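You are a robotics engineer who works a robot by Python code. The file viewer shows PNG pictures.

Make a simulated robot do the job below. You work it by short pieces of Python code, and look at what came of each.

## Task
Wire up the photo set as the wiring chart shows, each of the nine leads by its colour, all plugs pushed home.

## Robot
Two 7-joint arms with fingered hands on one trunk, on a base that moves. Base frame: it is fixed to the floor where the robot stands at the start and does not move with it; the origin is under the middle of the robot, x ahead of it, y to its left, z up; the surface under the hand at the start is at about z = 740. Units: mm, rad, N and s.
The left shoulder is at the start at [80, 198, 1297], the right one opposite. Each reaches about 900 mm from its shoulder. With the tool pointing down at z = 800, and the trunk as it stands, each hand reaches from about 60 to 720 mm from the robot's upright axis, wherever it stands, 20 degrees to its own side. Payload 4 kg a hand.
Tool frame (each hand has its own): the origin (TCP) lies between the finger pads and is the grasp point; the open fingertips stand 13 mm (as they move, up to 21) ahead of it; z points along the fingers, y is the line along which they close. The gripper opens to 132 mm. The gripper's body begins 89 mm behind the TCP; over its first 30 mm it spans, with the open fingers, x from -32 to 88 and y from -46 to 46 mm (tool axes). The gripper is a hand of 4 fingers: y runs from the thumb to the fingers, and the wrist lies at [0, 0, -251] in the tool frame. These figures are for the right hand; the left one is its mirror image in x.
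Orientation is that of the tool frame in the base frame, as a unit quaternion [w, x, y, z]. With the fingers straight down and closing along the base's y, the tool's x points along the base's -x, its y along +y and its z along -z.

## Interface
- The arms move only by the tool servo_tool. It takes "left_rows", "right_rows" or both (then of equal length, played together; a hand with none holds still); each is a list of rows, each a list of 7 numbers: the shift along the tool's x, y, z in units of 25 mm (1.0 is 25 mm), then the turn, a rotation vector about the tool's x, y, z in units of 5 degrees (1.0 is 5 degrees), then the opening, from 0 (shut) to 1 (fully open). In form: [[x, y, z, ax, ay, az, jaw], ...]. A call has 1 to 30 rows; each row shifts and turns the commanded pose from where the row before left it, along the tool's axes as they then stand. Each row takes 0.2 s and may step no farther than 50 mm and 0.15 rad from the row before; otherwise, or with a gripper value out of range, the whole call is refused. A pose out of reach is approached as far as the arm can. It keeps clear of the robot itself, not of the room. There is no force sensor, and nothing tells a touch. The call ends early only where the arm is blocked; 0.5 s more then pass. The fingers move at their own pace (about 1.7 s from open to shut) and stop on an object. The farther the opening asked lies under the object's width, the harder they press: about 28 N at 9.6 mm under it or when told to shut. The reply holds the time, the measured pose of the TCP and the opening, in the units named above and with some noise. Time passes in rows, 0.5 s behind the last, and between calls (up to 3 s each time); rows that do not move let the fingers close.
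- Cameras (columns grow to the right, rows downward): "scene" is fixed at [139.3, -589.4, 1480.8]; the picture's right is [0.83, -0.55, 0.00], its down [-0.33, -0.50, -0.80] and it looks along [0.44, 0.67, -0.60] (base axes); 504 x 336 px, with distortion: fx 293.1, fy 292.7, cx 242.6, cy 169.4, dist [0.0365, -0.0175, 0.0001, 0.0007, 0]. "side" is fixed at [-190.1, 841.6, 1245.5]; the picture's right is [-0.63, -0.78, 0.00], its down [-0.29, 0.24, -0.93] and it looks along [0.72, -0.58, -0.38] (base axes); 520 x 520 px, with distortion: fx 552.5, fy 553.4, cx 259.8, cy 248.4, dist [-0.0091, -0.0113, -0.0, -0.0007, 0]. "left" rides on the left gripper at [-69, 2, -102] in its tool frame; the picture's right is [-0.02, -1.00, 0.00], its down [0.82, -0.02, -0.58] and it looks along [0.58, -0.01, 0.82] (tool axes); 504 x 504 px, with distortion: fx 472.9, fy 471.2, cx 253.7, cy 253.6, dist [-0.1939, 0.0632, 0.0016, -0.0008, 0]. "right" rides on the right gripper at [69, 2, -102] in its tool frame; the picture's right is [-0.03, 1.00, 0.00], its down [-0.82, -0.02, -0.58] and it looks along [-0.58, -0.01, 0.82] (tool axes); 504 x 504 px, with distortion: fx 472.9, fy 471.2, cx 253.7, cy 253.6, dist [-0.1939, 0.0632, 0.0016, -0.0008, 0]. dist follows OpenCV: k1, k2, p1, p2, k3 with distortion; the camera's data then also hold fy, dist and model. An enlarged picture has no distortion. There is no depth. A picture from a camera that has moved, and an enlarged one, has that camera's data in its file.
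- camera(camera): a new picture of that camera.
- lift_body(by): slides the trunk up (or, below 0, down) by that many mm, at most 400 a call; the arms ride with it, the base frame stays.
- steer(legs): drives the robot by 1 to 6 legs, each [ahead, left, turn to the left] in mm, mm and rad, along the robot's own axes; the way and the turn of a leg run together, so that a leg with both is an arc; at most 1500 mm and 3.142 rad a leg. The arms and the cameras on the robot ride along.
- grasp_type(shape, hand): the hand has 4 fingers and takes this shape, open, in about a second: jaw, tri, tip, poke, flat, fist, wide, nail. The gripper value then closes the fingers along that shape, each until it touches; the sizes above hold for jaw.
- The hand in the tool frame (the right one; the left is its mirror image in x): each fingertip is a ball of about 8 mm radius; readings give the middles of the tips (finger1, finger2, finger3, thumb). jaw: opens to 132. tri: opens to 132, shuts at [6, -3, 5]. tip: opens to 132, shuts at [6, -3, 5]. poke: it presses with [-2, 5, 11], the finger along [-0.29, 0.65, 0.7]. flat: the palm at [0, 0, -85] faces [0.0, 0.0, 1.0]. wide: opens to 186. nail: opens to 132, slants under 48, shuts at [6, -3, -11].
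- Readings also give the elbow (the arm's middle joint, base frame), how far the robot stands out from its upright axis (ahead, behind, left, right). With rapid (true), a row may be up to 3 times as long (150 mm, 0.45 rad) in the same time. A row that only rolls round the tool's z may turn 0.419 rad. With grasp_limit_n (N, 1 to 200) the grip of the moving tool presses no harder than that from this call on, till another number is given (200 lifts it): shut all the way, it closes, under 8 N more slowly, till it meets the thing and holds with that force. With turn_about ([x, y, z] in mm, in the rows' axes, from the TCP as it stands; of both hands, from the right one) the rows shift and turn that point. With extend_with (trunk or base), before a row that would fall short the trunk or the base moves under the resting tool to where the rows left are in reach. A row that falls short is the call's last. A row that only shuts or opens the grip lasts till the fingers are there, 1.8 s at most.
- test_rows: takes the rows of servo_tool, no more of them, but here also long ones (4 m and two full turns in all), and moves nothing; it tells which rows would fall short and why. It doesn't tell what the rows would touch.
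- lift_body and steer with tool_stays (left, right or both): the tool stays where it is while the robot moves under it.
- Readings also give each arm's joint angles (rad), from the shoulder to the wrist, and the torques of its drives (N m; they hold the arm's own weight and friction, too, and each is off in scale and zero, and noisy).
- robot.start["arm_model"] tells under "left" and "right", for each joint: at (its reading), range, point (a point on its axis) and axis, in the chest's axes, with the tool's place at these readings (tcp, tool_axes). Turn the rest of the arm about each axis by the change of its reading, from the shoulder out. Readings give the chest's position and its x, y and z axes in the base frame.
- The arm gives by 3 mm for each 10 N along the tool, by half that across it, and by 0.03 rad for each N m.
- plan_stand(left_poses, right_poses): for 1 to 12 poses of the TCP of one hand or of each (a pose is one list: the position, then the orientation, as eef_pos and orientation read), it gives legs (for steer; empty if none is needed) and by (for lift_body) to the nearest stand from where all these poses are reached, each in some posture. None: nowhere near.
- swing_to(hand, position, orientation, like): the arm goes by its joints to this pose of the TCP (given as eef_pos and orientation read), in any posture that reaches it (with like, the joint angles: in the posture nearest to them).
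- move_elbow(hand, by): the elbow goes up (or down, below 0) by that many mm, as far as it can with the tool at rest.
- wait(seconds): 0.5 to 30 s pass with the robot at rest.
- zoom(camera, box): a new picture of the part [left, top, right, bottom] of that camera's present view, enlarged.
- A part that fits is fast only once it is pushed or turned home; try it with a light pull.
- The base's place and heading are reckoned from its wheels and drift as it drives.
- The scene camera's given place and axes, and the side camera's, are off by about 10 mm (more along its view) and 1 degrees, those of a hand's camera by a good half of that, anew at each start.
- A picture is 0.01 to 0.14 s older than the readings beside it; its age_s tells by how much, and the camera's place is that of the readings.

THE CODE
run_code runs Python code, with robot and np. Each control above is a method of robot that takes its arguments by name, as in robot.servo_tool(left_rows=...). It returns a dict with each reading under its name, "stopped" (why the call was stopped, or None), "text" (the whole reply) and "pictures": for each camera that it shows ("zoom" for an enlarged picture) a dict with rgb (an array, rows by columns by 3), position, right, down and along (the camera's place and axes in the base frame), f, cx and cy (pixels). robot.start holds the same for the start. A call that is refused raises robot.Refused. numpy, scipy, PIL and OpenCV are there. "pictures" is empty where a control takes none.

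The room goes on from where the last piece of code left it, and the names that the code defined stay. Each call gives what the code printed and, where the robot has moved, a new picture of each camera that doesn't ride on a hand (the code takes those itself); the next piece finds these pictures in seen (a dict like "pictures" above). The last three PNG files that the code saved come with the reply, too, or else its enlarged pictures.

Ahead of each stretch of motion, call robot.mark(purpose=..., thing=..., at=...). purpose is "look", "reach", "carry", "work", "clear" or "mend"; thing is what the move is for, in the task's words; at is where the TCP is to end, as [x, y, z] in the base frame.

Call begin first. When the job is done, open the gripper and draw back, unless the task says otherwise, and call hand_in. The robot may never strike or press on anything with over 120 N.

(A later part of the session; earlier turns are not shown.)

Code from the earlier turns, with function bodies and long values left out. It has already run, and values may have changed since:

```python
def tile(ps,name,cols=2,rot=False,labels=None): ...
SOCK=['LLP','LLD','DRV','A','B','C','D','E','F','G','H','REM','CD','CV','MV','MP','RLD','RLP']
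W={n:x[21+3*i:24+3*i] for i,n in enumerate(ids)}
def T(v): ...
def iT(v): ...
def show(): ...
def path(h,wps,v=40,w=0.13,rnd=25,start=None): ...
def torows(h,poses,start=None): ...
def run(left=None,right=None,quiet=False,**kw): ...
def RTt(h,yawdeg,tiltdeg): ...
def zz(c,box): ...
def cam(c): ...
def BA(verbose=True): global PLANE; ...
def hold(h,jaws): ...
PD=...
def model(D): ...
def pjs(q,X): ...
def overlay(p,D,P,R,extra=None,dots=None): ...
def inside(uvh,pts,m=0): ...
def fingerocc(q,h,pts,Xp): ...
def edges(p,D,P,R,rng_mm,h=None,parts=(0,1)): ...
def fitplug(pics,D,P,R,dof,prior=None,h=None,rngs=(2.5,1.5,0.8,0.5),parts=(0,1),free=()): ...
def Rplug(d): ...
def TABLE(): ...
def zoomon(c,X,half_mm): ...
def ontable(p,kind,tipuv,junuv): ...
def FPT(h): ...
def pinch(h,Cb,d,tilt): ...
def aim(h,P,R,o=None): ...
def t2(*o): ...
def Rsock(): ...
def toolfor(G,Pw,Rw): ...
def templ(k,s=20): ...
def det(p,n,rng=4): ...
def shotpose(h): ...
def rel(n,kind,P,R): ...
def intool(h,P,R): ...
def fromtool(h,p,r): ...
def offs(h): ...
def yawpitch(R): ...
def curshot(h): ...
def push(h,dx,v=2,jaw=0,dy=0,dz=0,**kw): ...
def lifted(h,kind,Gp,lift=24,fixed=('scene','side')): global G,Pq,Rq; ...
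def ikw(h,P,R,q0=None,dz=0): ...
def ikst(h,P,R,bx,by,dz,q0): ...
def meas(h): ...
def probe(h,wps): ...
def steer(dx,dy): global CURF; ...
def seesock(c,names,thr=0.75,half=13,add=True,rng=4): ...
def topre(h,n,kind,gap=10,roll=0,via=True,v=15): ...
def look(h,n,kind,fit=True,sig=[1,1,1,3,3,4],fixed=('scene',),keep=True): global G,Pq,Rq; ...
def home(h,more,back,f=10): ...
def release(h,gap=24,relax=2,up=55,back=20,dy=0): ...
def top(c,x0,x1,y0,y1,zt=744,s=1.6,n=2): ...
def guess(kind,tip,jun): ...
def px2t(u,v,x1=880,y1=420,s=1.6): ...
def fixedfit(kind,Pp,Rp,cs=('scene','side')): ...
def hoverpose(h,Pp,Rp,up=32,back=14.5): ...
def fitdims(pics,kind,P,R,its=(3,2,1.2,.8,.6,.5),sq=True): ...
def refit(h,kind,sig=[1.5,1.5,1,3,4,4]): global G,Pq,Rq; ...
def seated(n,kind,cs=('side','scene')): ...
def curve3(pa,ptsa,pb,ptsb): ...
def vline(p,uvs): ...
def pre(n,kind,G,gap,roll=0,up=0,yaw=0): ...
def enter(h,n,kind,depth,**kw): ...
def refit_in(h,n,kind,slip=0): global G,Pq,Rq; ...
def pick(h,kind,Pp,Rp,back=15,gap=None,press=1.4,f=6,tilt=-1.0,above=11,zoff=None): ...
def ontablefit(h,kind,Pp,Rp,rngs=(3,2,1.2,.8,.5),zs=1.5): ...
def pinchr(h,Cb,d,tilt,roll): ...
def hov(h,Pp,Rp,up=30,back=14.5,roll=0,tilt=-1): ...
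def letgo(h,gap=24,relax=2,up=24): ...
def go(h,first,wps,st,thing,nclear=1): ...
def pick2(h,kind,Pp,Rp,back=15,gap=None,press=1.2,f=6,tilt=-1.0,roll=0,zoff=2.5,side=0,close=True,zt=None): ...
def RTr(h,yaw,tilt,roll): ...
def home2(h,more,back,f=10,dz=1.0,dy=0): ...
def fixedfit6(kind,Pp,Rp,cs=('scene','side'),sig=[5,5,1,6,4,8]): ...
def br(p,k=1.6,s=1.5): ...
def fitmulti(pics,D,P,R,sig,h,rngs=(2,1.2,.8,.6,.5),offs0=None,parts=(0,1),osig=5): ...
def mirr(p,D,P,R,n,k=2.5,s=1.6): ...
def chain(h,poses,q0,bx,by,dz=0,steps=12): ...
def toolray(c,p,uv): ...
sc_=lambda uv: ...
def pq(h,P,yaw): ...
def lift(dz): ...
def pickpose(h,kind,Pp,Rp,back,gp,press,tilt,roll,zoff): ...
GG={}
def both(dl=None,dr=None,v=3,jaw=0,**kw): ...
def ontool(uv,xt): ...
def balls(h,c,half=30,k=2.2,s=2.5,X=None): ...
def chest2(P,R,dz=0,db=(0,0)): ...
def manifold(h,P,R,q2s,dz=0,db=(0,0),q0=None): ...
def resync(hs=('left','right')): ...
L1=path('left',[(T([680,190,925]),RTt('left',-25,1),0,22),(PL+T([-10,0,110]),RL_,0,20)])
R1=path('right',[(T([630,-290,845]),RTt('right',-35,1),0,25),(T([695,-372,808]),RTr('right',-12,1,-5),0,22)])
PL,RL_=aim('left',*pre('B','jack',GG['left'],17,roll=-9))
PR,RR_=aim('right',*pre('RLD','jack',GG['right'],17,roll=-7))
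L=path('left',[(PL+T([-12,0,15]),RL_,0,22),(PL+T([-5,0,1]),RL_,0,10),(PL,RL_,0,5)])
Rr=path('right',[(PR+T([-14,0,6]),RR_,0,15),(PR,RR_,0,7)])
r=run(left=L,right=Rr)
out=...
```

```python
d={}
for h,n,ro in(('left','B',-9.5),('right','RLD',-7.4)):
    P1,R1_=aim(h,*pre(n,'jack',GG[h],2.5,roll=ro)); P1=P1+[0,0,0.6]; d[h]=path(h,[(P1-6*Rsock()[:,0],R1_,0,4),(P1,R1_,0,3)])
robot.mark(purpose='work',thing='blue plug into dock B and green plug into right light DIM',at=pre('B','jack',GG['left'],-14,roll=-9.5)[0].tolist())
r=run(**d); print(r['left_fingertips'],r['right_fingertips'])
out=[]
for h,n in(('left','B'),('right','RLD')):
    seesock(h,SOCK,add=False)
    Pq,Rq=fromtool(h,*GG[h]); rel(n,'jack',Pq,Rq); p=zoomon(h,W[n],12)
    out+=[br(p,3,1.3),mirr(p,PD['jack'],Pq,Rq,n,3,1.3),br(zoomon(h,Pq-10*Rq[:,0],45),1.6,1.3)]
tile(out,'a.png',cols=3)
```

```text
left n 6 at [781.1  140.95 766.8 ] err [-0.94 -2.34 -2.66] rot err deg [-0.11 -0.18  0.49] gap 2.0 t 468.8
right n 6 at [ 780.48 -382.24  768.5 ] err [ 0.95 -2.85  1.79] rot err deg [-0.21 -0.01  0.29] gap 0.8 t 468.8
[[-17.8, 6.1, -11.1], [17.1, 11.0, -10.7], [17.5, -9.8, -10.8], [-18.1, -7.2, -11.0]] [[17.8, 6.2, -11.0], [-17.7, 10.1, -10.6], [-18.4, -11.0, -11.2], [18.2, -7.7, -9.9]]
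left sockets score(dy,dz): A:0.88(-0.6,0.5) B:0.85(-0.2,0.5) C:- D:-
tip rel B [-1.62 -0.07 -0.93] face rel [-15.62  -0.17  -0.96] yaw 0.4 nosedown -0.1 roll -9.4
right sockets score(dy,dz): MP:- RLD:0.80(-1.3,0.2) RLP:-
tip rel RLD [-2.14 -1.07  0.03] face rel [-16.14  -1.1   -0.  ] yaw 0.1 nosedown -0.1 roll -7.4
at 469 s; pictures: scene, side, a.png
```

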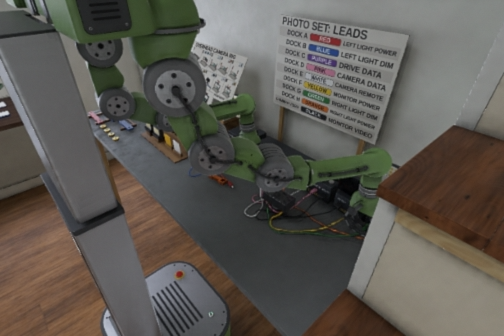

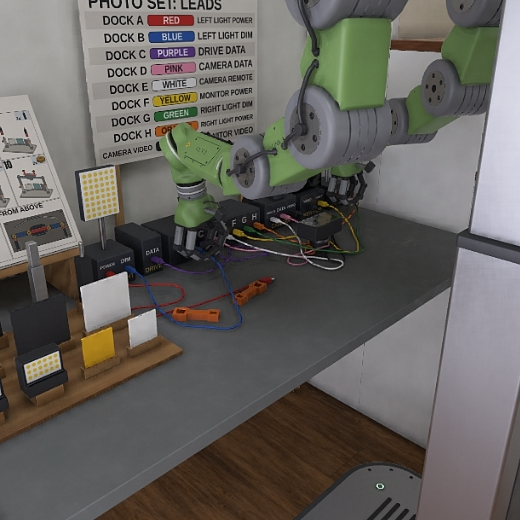

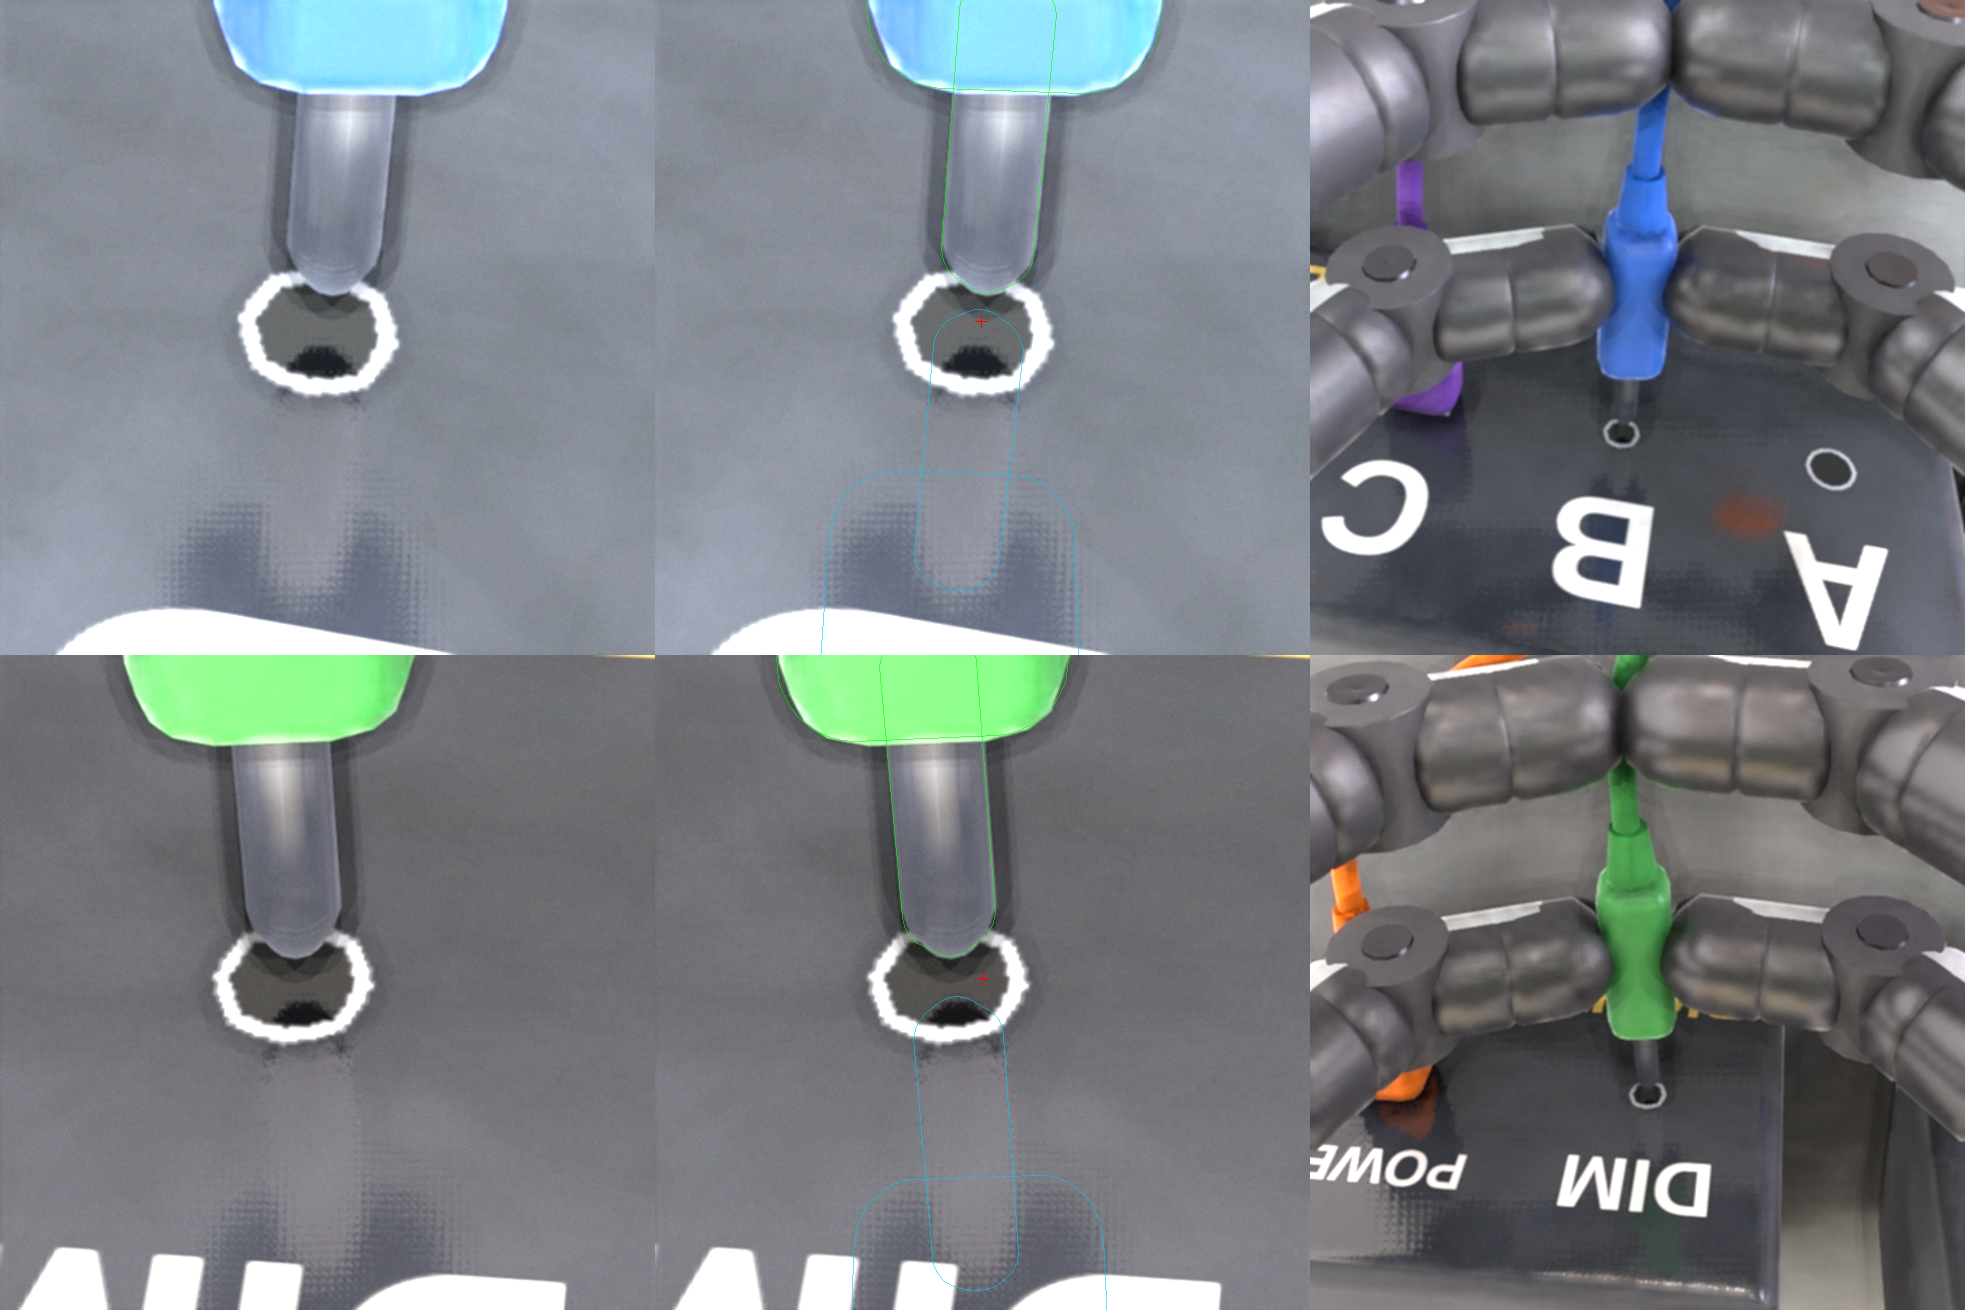

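```python
r=both([[0.8,-0.15,1.0],[9.5,0,0.2]],[[0.8,-0.2,0.6],[9.5,0,0.3]],v=2.5,grasp_limit_n=7)
out=[]
for h,n in(('left','B'),('right','RLD')):
    Pq,Rq=fromtool(h,*GG[h]); rel(n,'jack',Pq,Rq)
    out+=[br(overlay(zoomon(h,Pq-12*Rq[:,0],27),PD['jack'],Pq,Rq),1.6,1.2),br(zoomon(h,Pq+3*Rq[:,0],14),2.5,1.2),br(zoomon('side',Pq-10*Rq[:,0]+[0,-15,0],45),1.8,1.2)]
tile(out,'a.png',cols=3)
```

```text
left n 6 at [789.52 141.65 768.9 ] err [-2.82 -1.45 -1.76] rot err deg [-0.11 -0.18  0.49] gap 1.2 t 470.5
right n 6 at [ 788.89 -381.65  769.  ] err [-0.93 -2.01  1.39] rot err deg [-0.09  0.08  0.05] gap 0.9 t 470.5
left [[-18.5, 4.9, -11.5], [17.1, 11.0, -10.7], [17.5, -9.8, -10.8], [-18.1, -7.2, -11.0]] tq [0.3, 13.58, 19.6, 9.47, 0.13, 0.63, 0.17]
right [[17.8, 6.2, -11.0], [-17.7, 10.1, -10.6], [-18.4, -11.0, -11.2], [18.2, -7.7, -9.9]] tq [-1.14, 17.92, 13.66, 7.59, 0.4, -0.58, -0.03]
tip rel B [6.8  0.65 1.17] face rel [-7.2   0.56  1.14] yaw 0.4 nosedown -0.1 roll -9.4
tip rel RLD [ 6.28 -0.66  0.45] face rel [-7.72 -0.63  0.44] yaw -0.1 nosedown -0.0 roll -7.3
at 471 s; pictures: scene, side, a.png
```

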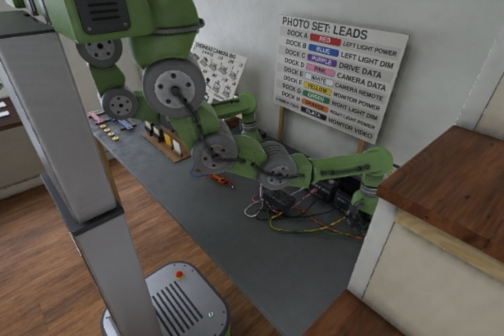

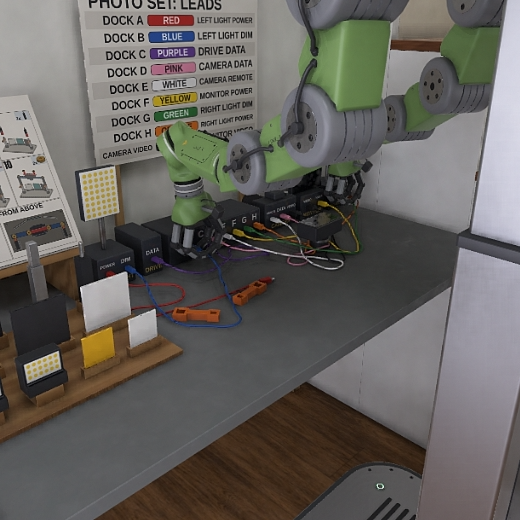

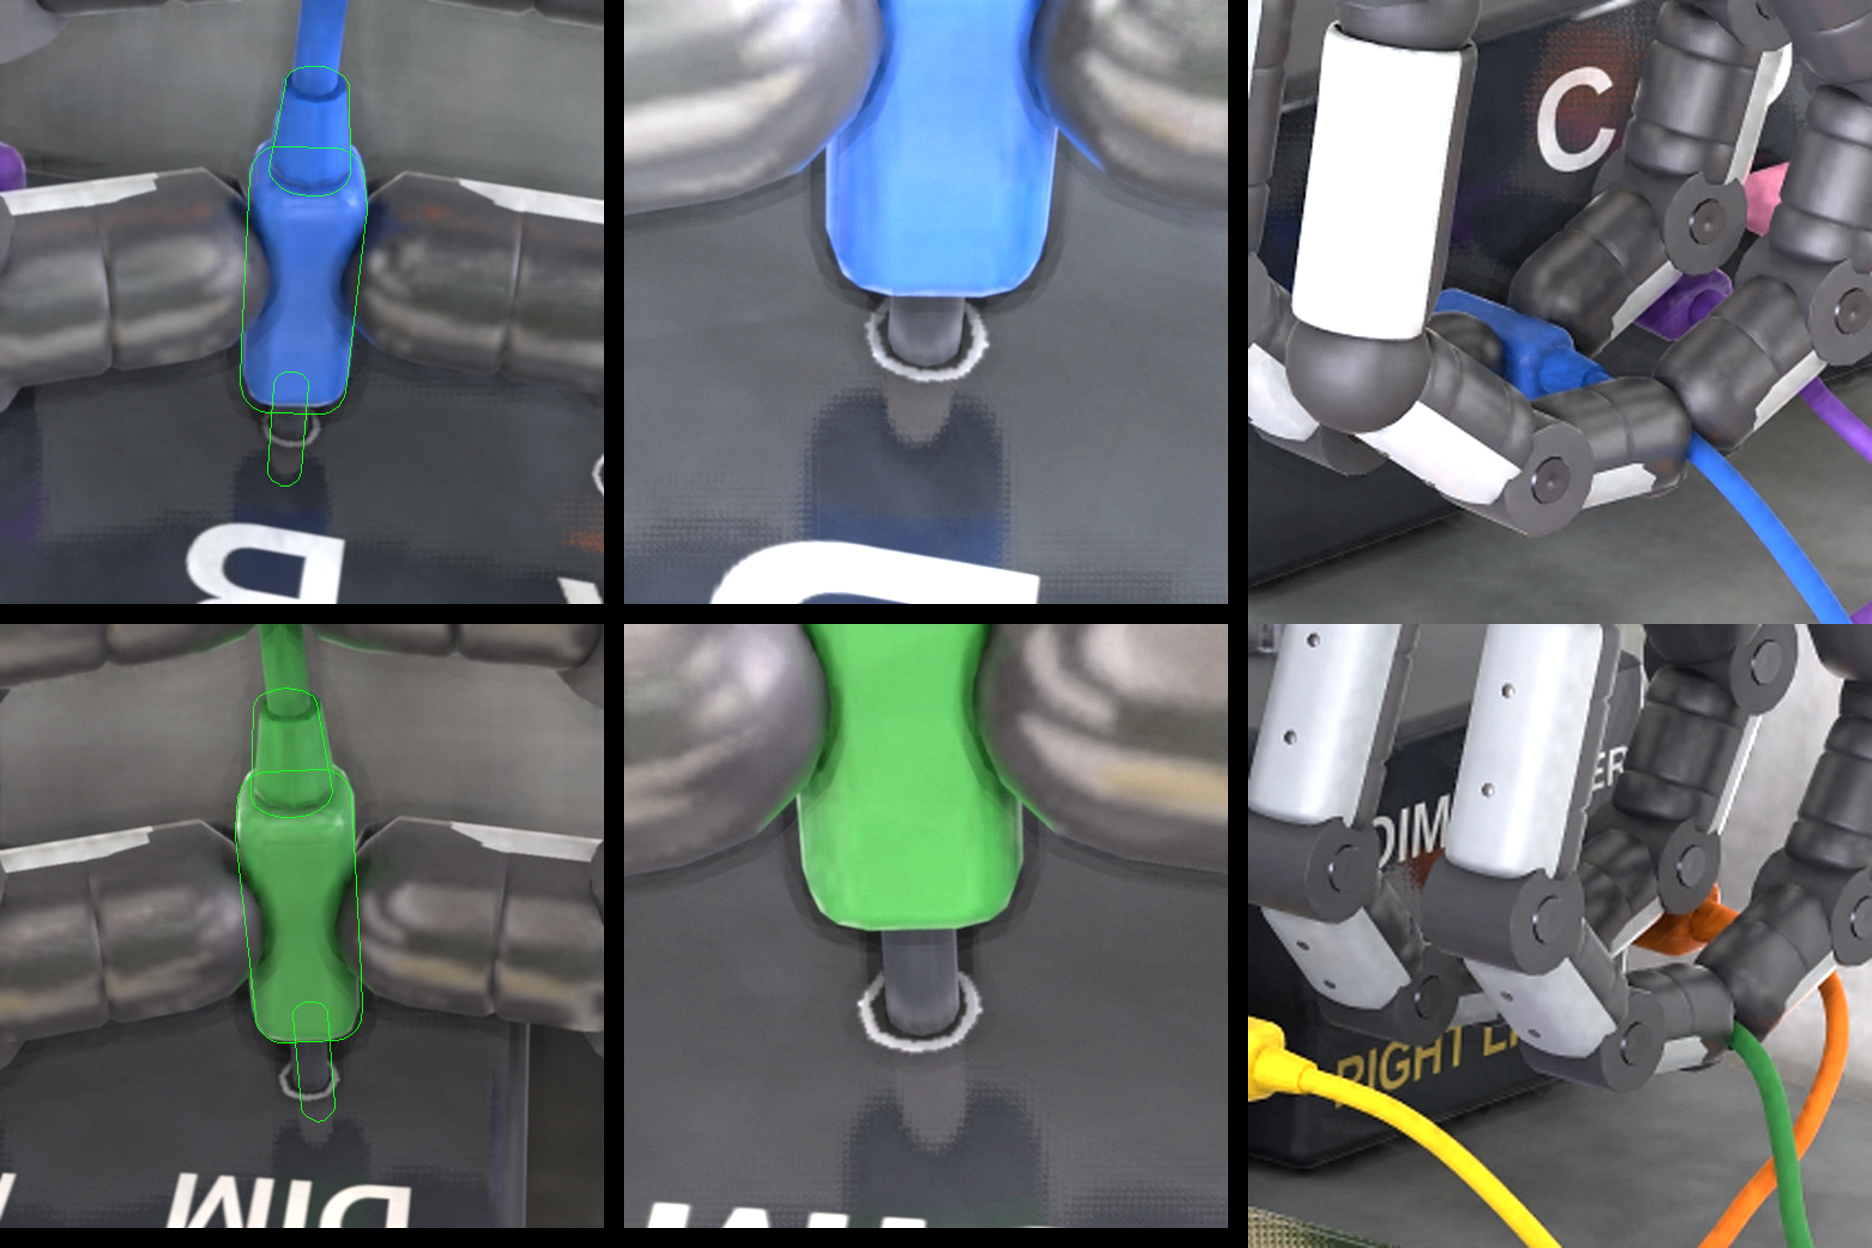

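```python
r=both([[12,-0.2,0]],[[13,-0.4,0.5]],v=2.5,grasp_limit_n=8.5)
out=[]
for h,n in(('left','B'),('right','RLD')):
    Pq,Rq=fromtool(h,*GG[h]); rel(n,'jack',Pq,Rq); out.append(br(zoomon(h,Pq-2*Rq[:,0],17),2.2,1.2))
r=both([[-8,0,-0.3]],[[-8,0,-0.5]],v=3)
for h,n in(('left','B'),('right','RLD')):
    Pq,Rq=fromtool(h,*GG[h]); rel(n,'jack',Pq,Rq); out.append(br(zoomon(h,Pq-2*Rq[:,0],17),2.2,1.2))
tile(out,'a.png',cols=2)
```

```text
left n 7 at [799.64 141.25 768.2 ] err [-4.7  -1.59 -2.46] rot err deg [-0.1   0.03  0.35] gap 0.9 t 472.2
right n 7 at [ 798.65 -378.88  767.9 ] err [-4.17  1.21 -0.21] rot err deg [-0.08  0.19 -0.07] gap 0.9 t 472.2
left [[-18.5, 4.9, -11.5], [17.1, 11.0, -10.7], [17.5, -9.8, -10.8], [-18.1, -7.2, -11.0]] tq [1.11, 15.57, 22.08, 11.45, -0.33, 1.23, 0.19]
right [[17.8, 6.2, -11.0], [-17.7, 10.1, -10.6], [-18.4, -11.0, -11.2], [18.2, -7.7, -9.9]] tq [-2.5, 23.47, 15.55, 8.98, 1.09, -1.64, -0.05]
tip rel B [16.96  0.17  0.28] face rel [2.96 0.11 0.3 ] yaw 0.2 nosedown 0.1 roll -9.4
tip rel RLD [16.04  2.03 -0.74] face rel [ 2.04  2.09 -0.72] yaw -0.2 nosedown 0.1 roll -7.3
left n 5 at [797.16 142.53 769.1 ] err [ 0.83 -0.35 -1.26] rot err deg [-0.1   0.04  0.47] gap 1.2 t 473.9
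right n 5 at [ 797.33 -380.85  768.7 ] err [ 2.51 -0.79  1.09] rot err deg [-0.32  0.11  0.28] gap 0.9 t 473.9
left [[-18.5, 4.9, -11.5], [17.1, 11.0, -10.7], [17.5, -9.8, -10.8], [-18.1, -7.2, -11.0]] tq [-1.27, 10.15, 17.29, 7.84, 1.15, -0.32, 0.19]
right [[17.8, 6.2, -11.0], [-17.7, 10.1, -10.6], [-18.4, -11.0, -11.2], [18.2, -7.7, -9.9]] tq [1.39, 16.06, 11.28, 5.85, -0.69, 0.54, -0.01]
tip rel B [14.48  1.54  1.17] face rel [0.48 1.45 1.2 ] yaw 0.4 nosedown 0.1 roll -9.4
tip rel RLD [14.72  0.38  0.13] face rel [0.72 0.36 0.13] yaw 0.1 nosedown -0.0 roll -7.5
at 474 s; pictures: scene, side, a.png
```

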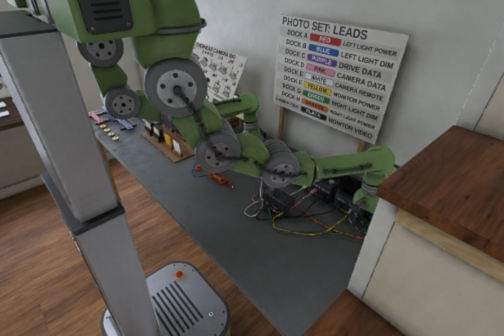

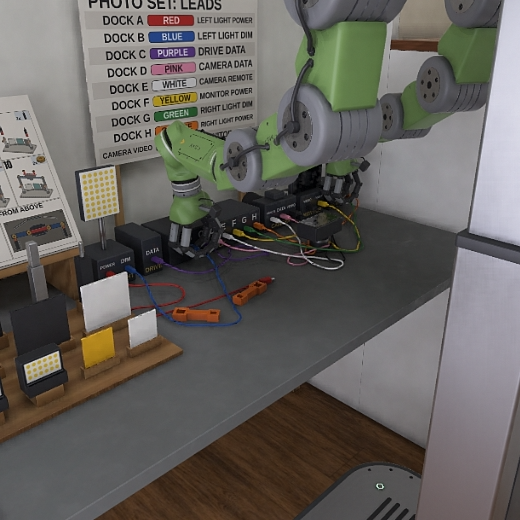

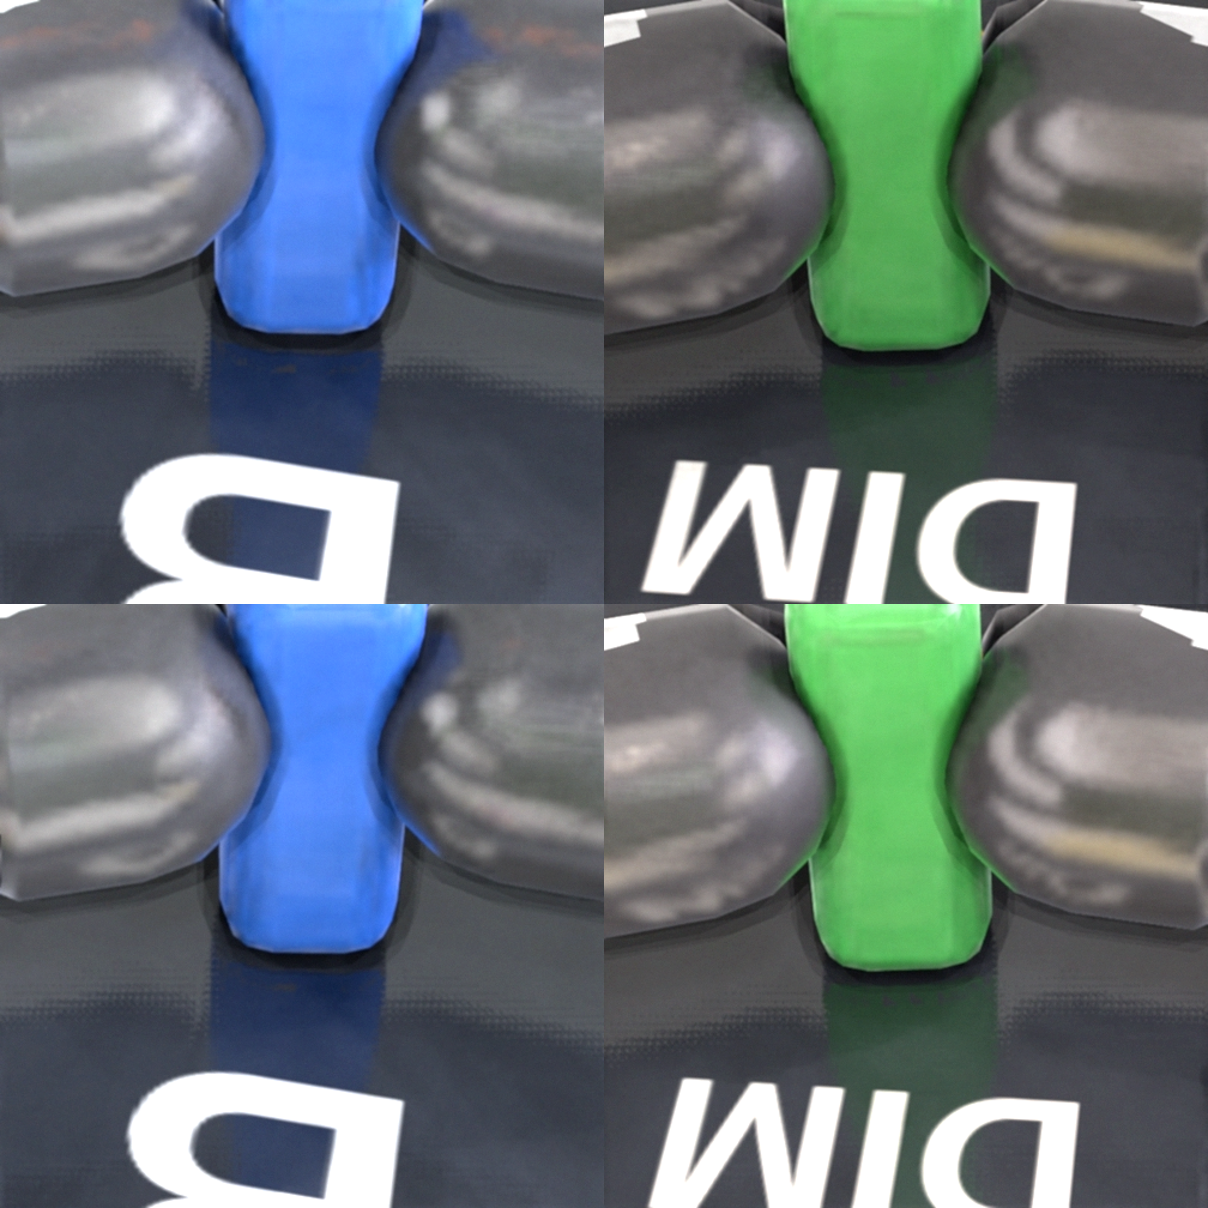

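```python
top('side',480,840,-60,460,s=2.6,n=2).save('a.png')
top('scene',480,840,-60,460,s=2.6,n=2).save('b.png')
for k in ['da','db','dc','dd','ca','cb','cc','cd','ce','cf']: print(k,iT(W[k]).round(1))
```

```text
da [601.8 211.9 754.5]
db [604.4 191.5 754.2]
dc [518.7 202.4 754.5]
dd [522.3 176.7 754. ]
ca [657.6 318.7 754.5]
cb [640.2 337.4 754.8]
cc [621.3 320.2 755. ]
cd [638.5 301.2 754.7]
ce [580.1 279.3 754.8]
cf [593.9 264.1 754.3]
at 474 s; pictures: a.png, b.png
```

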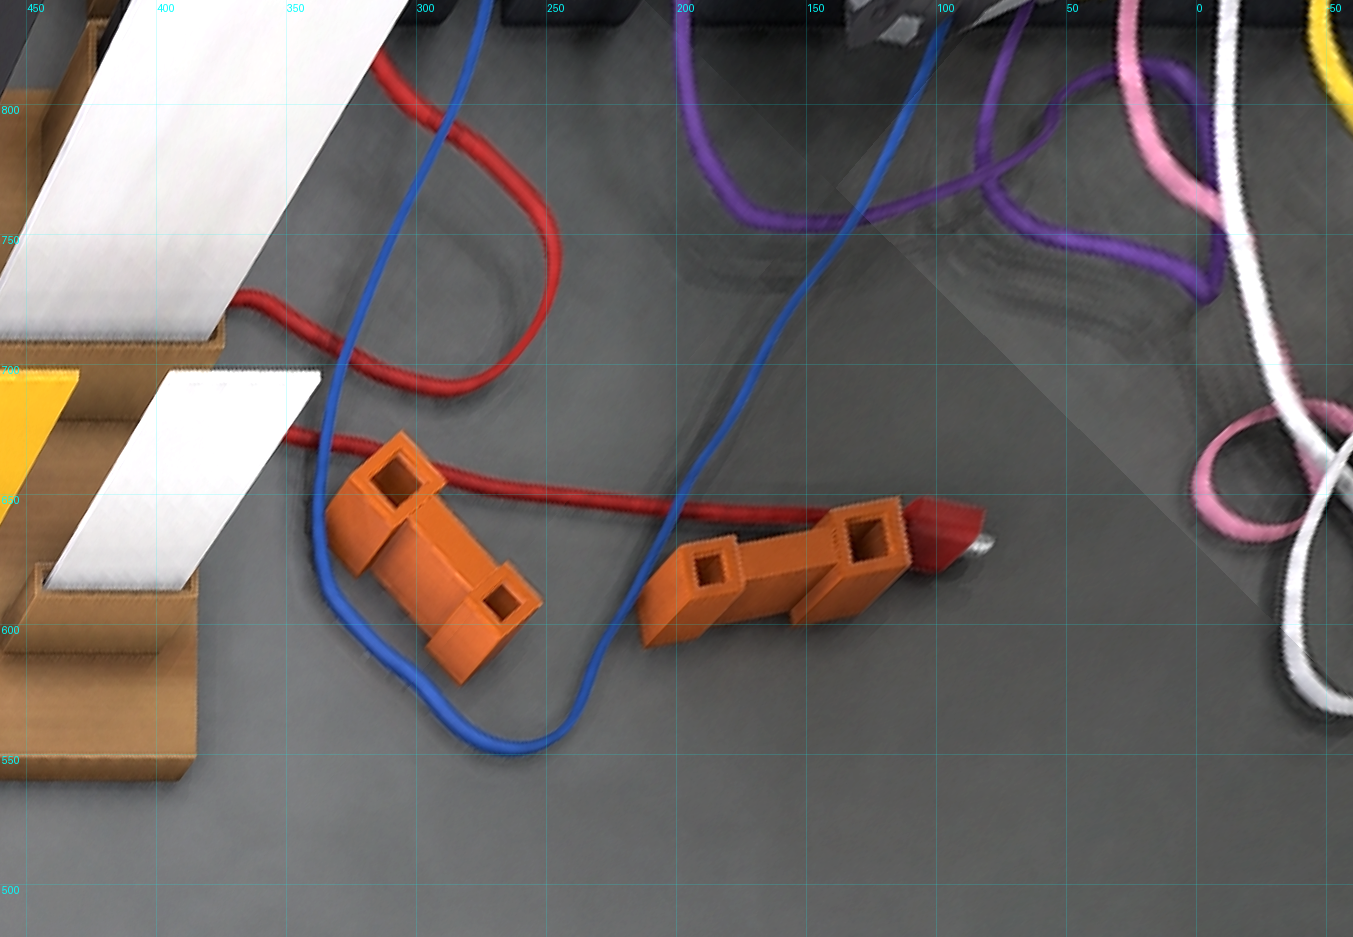

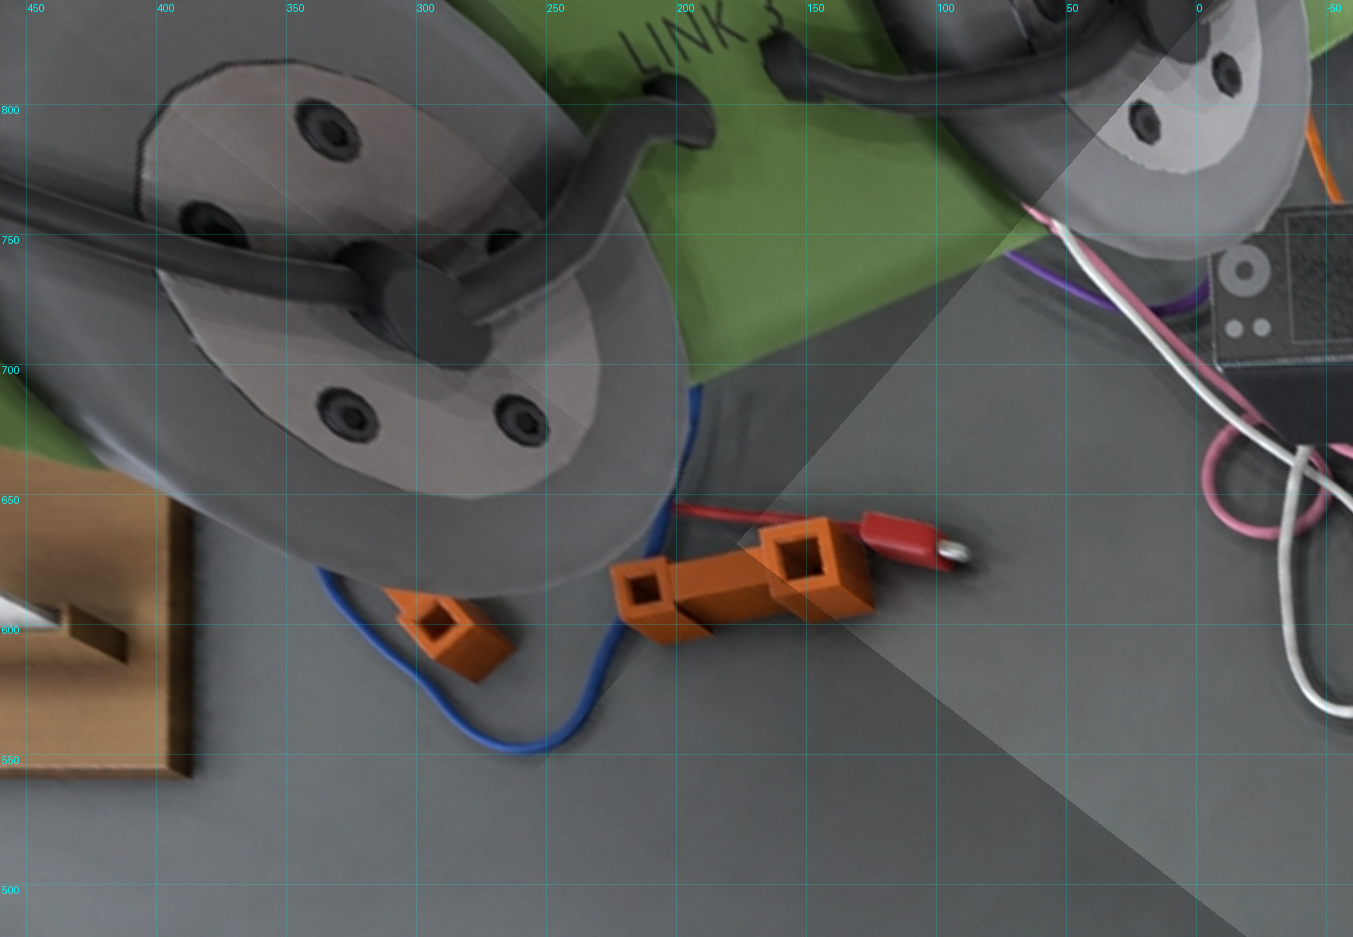

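```python
f1,w1,s1=letgo('left',gap=19,relax=2,up=34); f2,w2,s2=letgo('right',gap=19,relax=2,up=34)
robot.mark(purpose='clear',thing='blue plug in dock B and green plug in right light DIM',at=w1[0][0].tolist())
r=run(left=f1+path('left',w1,start=s1),right=f2+path('right',w2,start=s2),grasp_limit_n=6)
out=[br(cam('left'),1.6,1.2)]+[br(zoomon('left',W[n]-4*Rsock()[:,0],16),2.2,1.2) for n in('B','C')]+[br(cam('right'),1.6,1.2)]+[br(zoomon('right',W[n]-4*Rsock()[:,0],16),2.2,1.2) for n in('RLD','RLP')]
tile(out,'a.png',cols=3)
```

```text
left n 8 at [793.53 146.14 802.2 ] err [-2.1  -2.62 -1.65] rot err deg [-0.11 -0.08  0.36] gap 19.3 t 476.6
right n 8 at [ 796.2  -376.41  801.7 ] err [ 1.71 -0.45  0.35] rot err deg [-0.2   0.09  0.17] gap 19.7 t 476.6
at 477 s; pictures: scene, side, a.png
```

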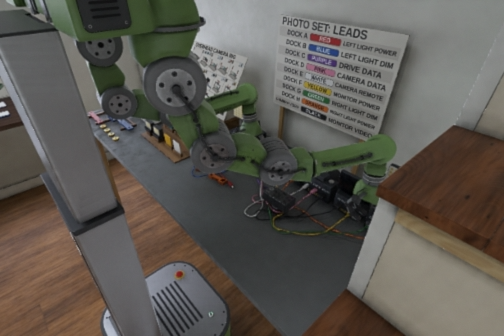

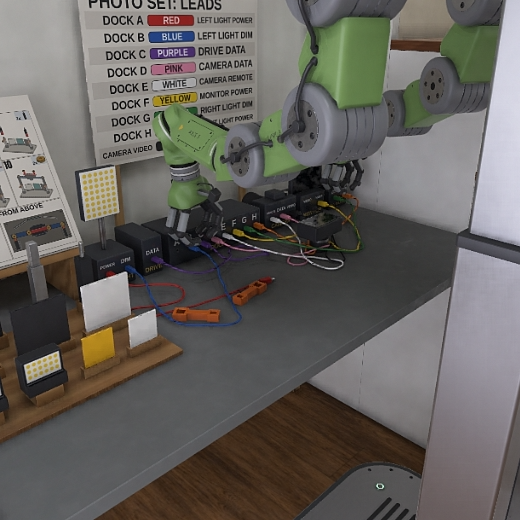

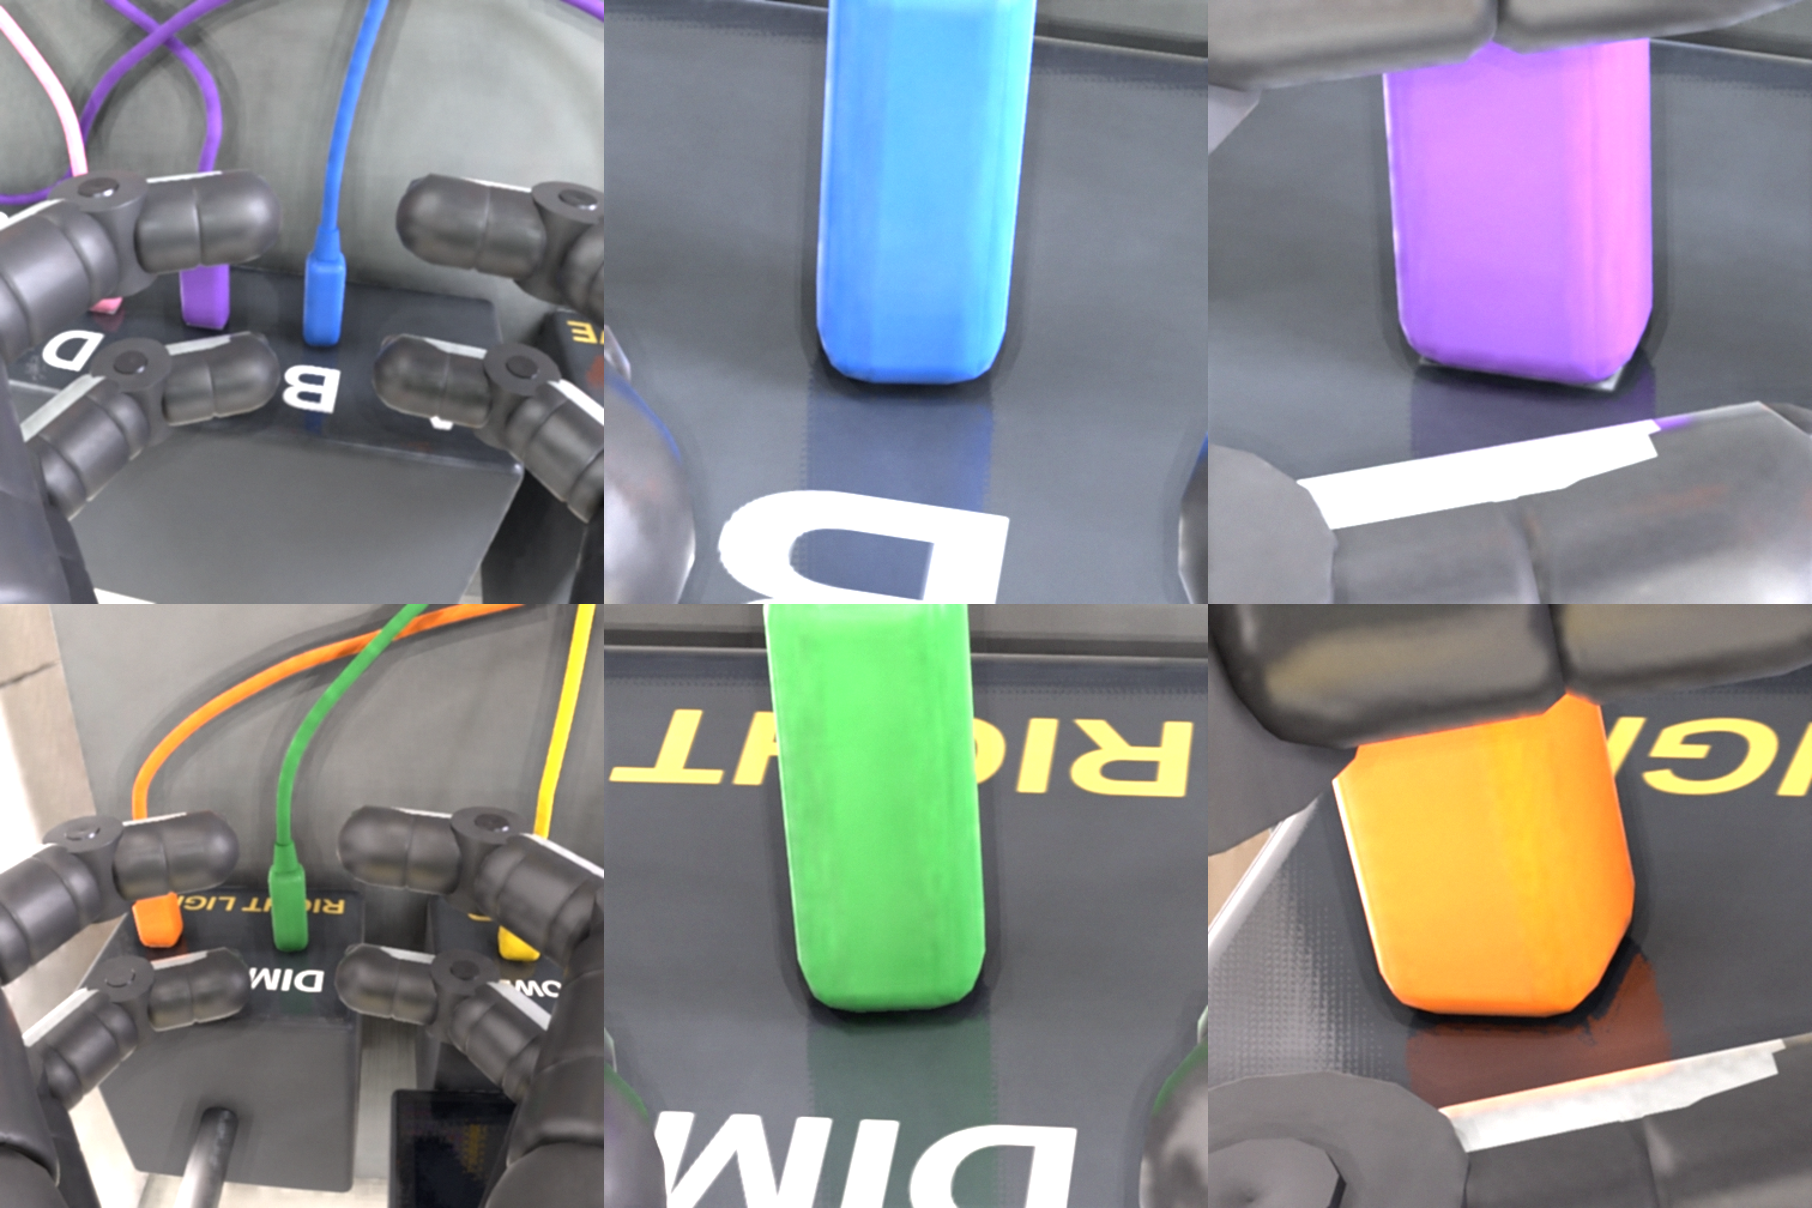

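```python
out=[]
for n in('C','D'):
    p=zoomon('left',W[n]-2*Rsock()[:,0],14); out+=[br(p,2.2,1.2)]
out+=[br(zoomon('left',W['B']-2*Rsock()[:,0],14),2.2,1.2)]
for n,k in(('DRV','usb'),('D','usb'),('CD','usb')):
    p=zoomon('side',W[n]-8*Rsock()[:,0],22); out+=[br(p,2.5,1.15)]
tile(out,'a.png',cols=3)
```

```text
at 477 s; pictures: a.png
```

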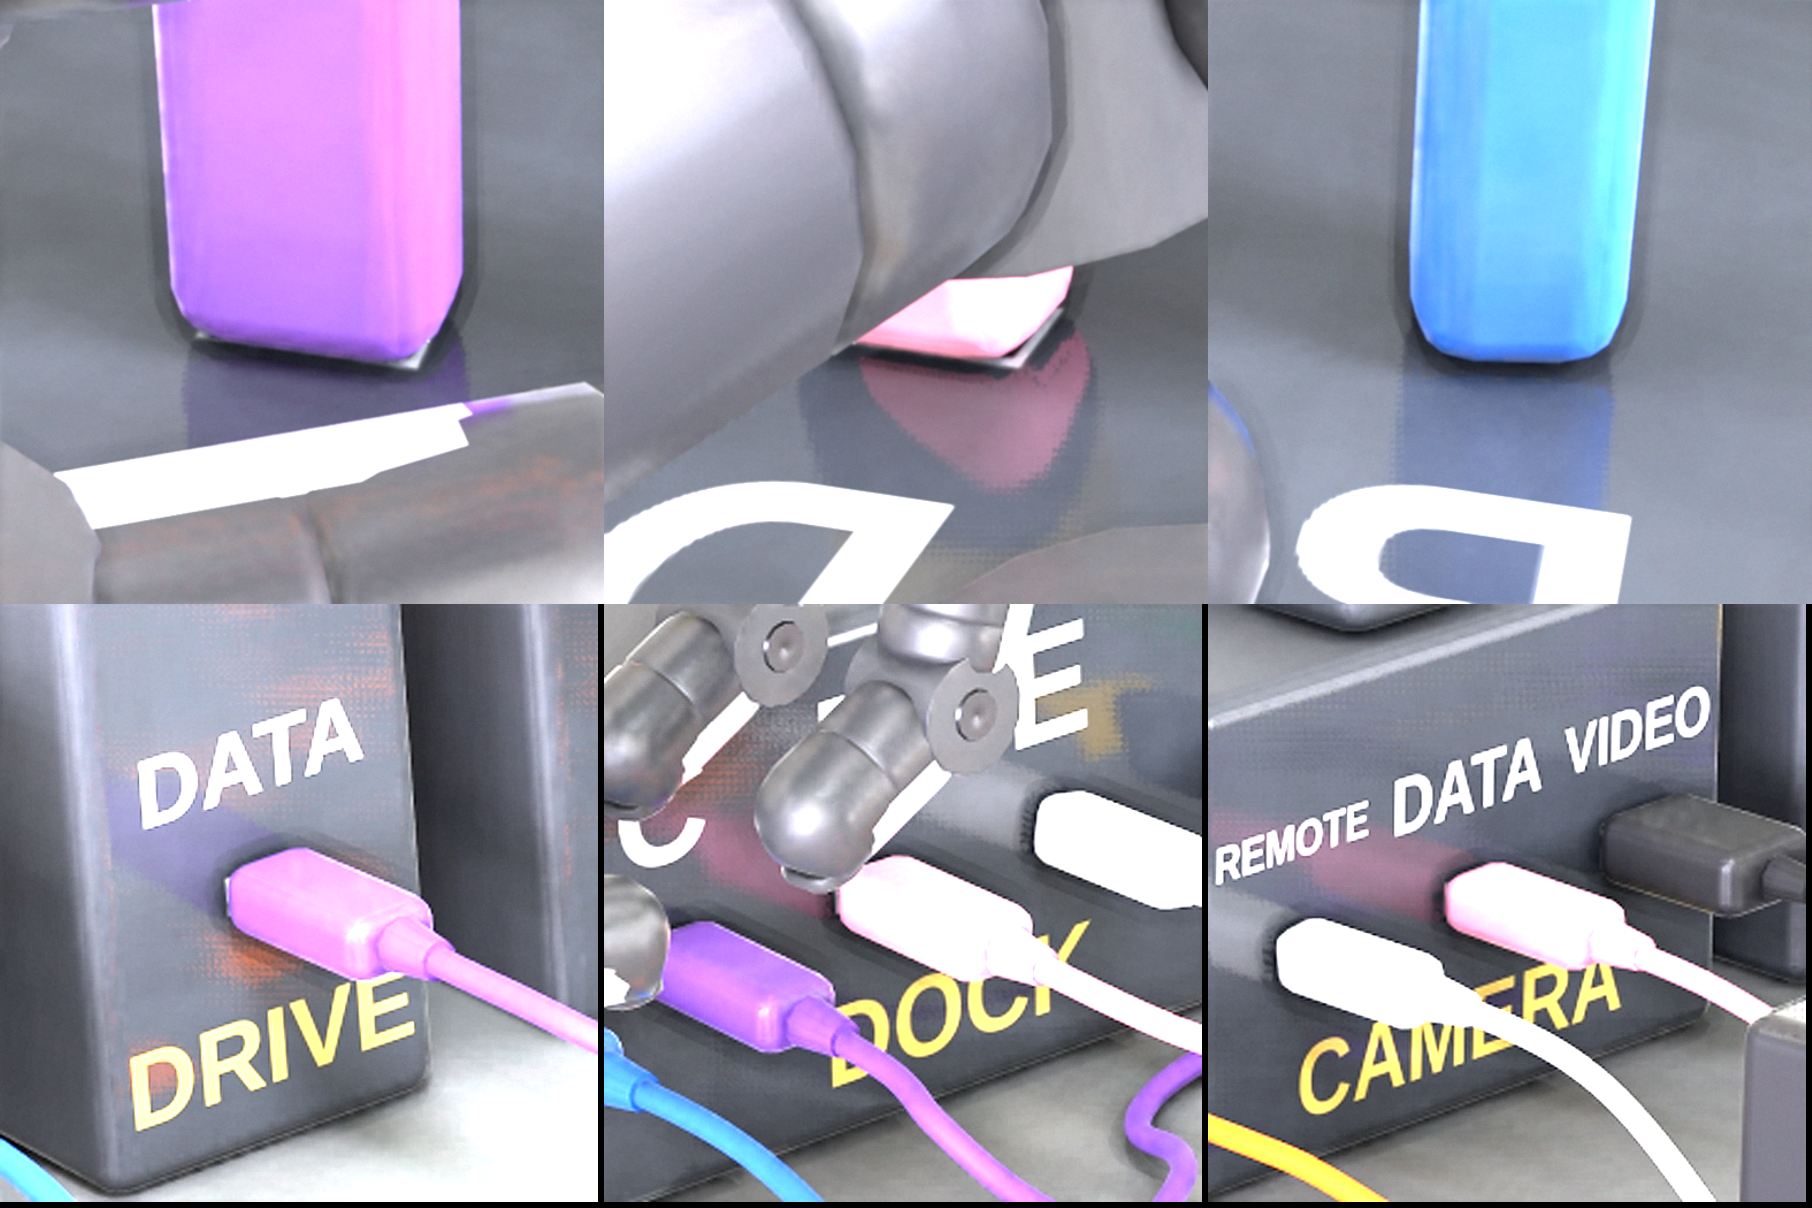

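```python
CL=np.array([611.9,173.1]); yc=101.1
gl=38/132; gr=126/132
PL=T([*CL,782]); RL_=RTt('left',yc,0); PR=T([669,-113,852]); RR_=RTt('right',3.3,0)
L=path('left',[(T([765,150,830]),RTt('left',15,0),gl,20),(T([640,175,825]),RTt('left',85,0),gl,25),(aim('left',PL,RL_)[0],RL_,gl,14)])
Rr=path('right',[(T([765,-360,850]),RTt('right',0,0),0.3,20),(T([690,-190,875]),RR_,gr,30),(aim('right',PR,RR_)[0],RR_,gr,18)])
print(robot.test_rows(left_rows=torows('left',L))['text'][:200]); print(robot.test_rows(right_rows=torows('right',Rr))['text'][:200])
robot.mark(purpose='mend',thing='orange clamp and compact camera back to where they stood',at=PL.tolist())
r=run(left=L,right=Rr); print(r['text'].count('out of reach'),r['left_fingertips'],r['right_fingertips']); show()
tile([br(cam('left'),1.5,1.8),br(cam('right'),1.5,1.8)],'a.png')
```

```text
every row is in reach
left fingertips at the last pose, as now bent (base frame): [[614.0, 226.0, 793.0], [603.0, 260.0, 793.0], [570.0, 250.0, 793.0], [580.0, 215.0, 792.0]]
every row is in reach
right fingertips at the last pose, as now bent (base frame): [[656.0, -26.0, 862.0], [692.0, -20.0, 861.0], [698.0, -56.0, 862.0], [662.0, -62.0, 862.0]]
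left n 17 at [612.68 172.13 782.5 ] err [-2.69 -2.61 -1.15] rot err deg [-0.01  0.16  0.2 ] gap 34.9 t 481.1
right n 17 at [ 667.71 -112.88  851.5 ] err [-1.3   0.65 -0.15] rot err deg [ 0.   0.  -0.1] gap 127.1 t 481.1
0 [[-17.5, 26.7, -11.1], [18.0, 27.1, -10.4], [17.7, -27.2, -9.4], [-17.2, -27.3, -10.1]] [[18.9, 71.2, 5.7], [-18.4, 71.5, 5.9], [-17.4, -71.2, 5.6], [18.3, -71.3, 5.9]]
left [612.68 172.13 782.5 ] x [-0.2   0.98  0.  ] z [-0. -0. -1.] gap 34.9 q [-0.39 -0.81  1.4   1.02  0.64 -1.96  1.22]
right [ 667.71 -112.88  851.5 ] x [-1.   -0.06  0.  ] z [ 0.  0. -1.] gap 127.1 q [ 0.02 -0.52  1.1   1.35  2.15  2.5   0.51]
t 481.1 stopped None base [235.7, 118.4, 0.107] chest [238.5, 116.2, 1296.4]
at 481 s; pictures: scene, side, a.png
```

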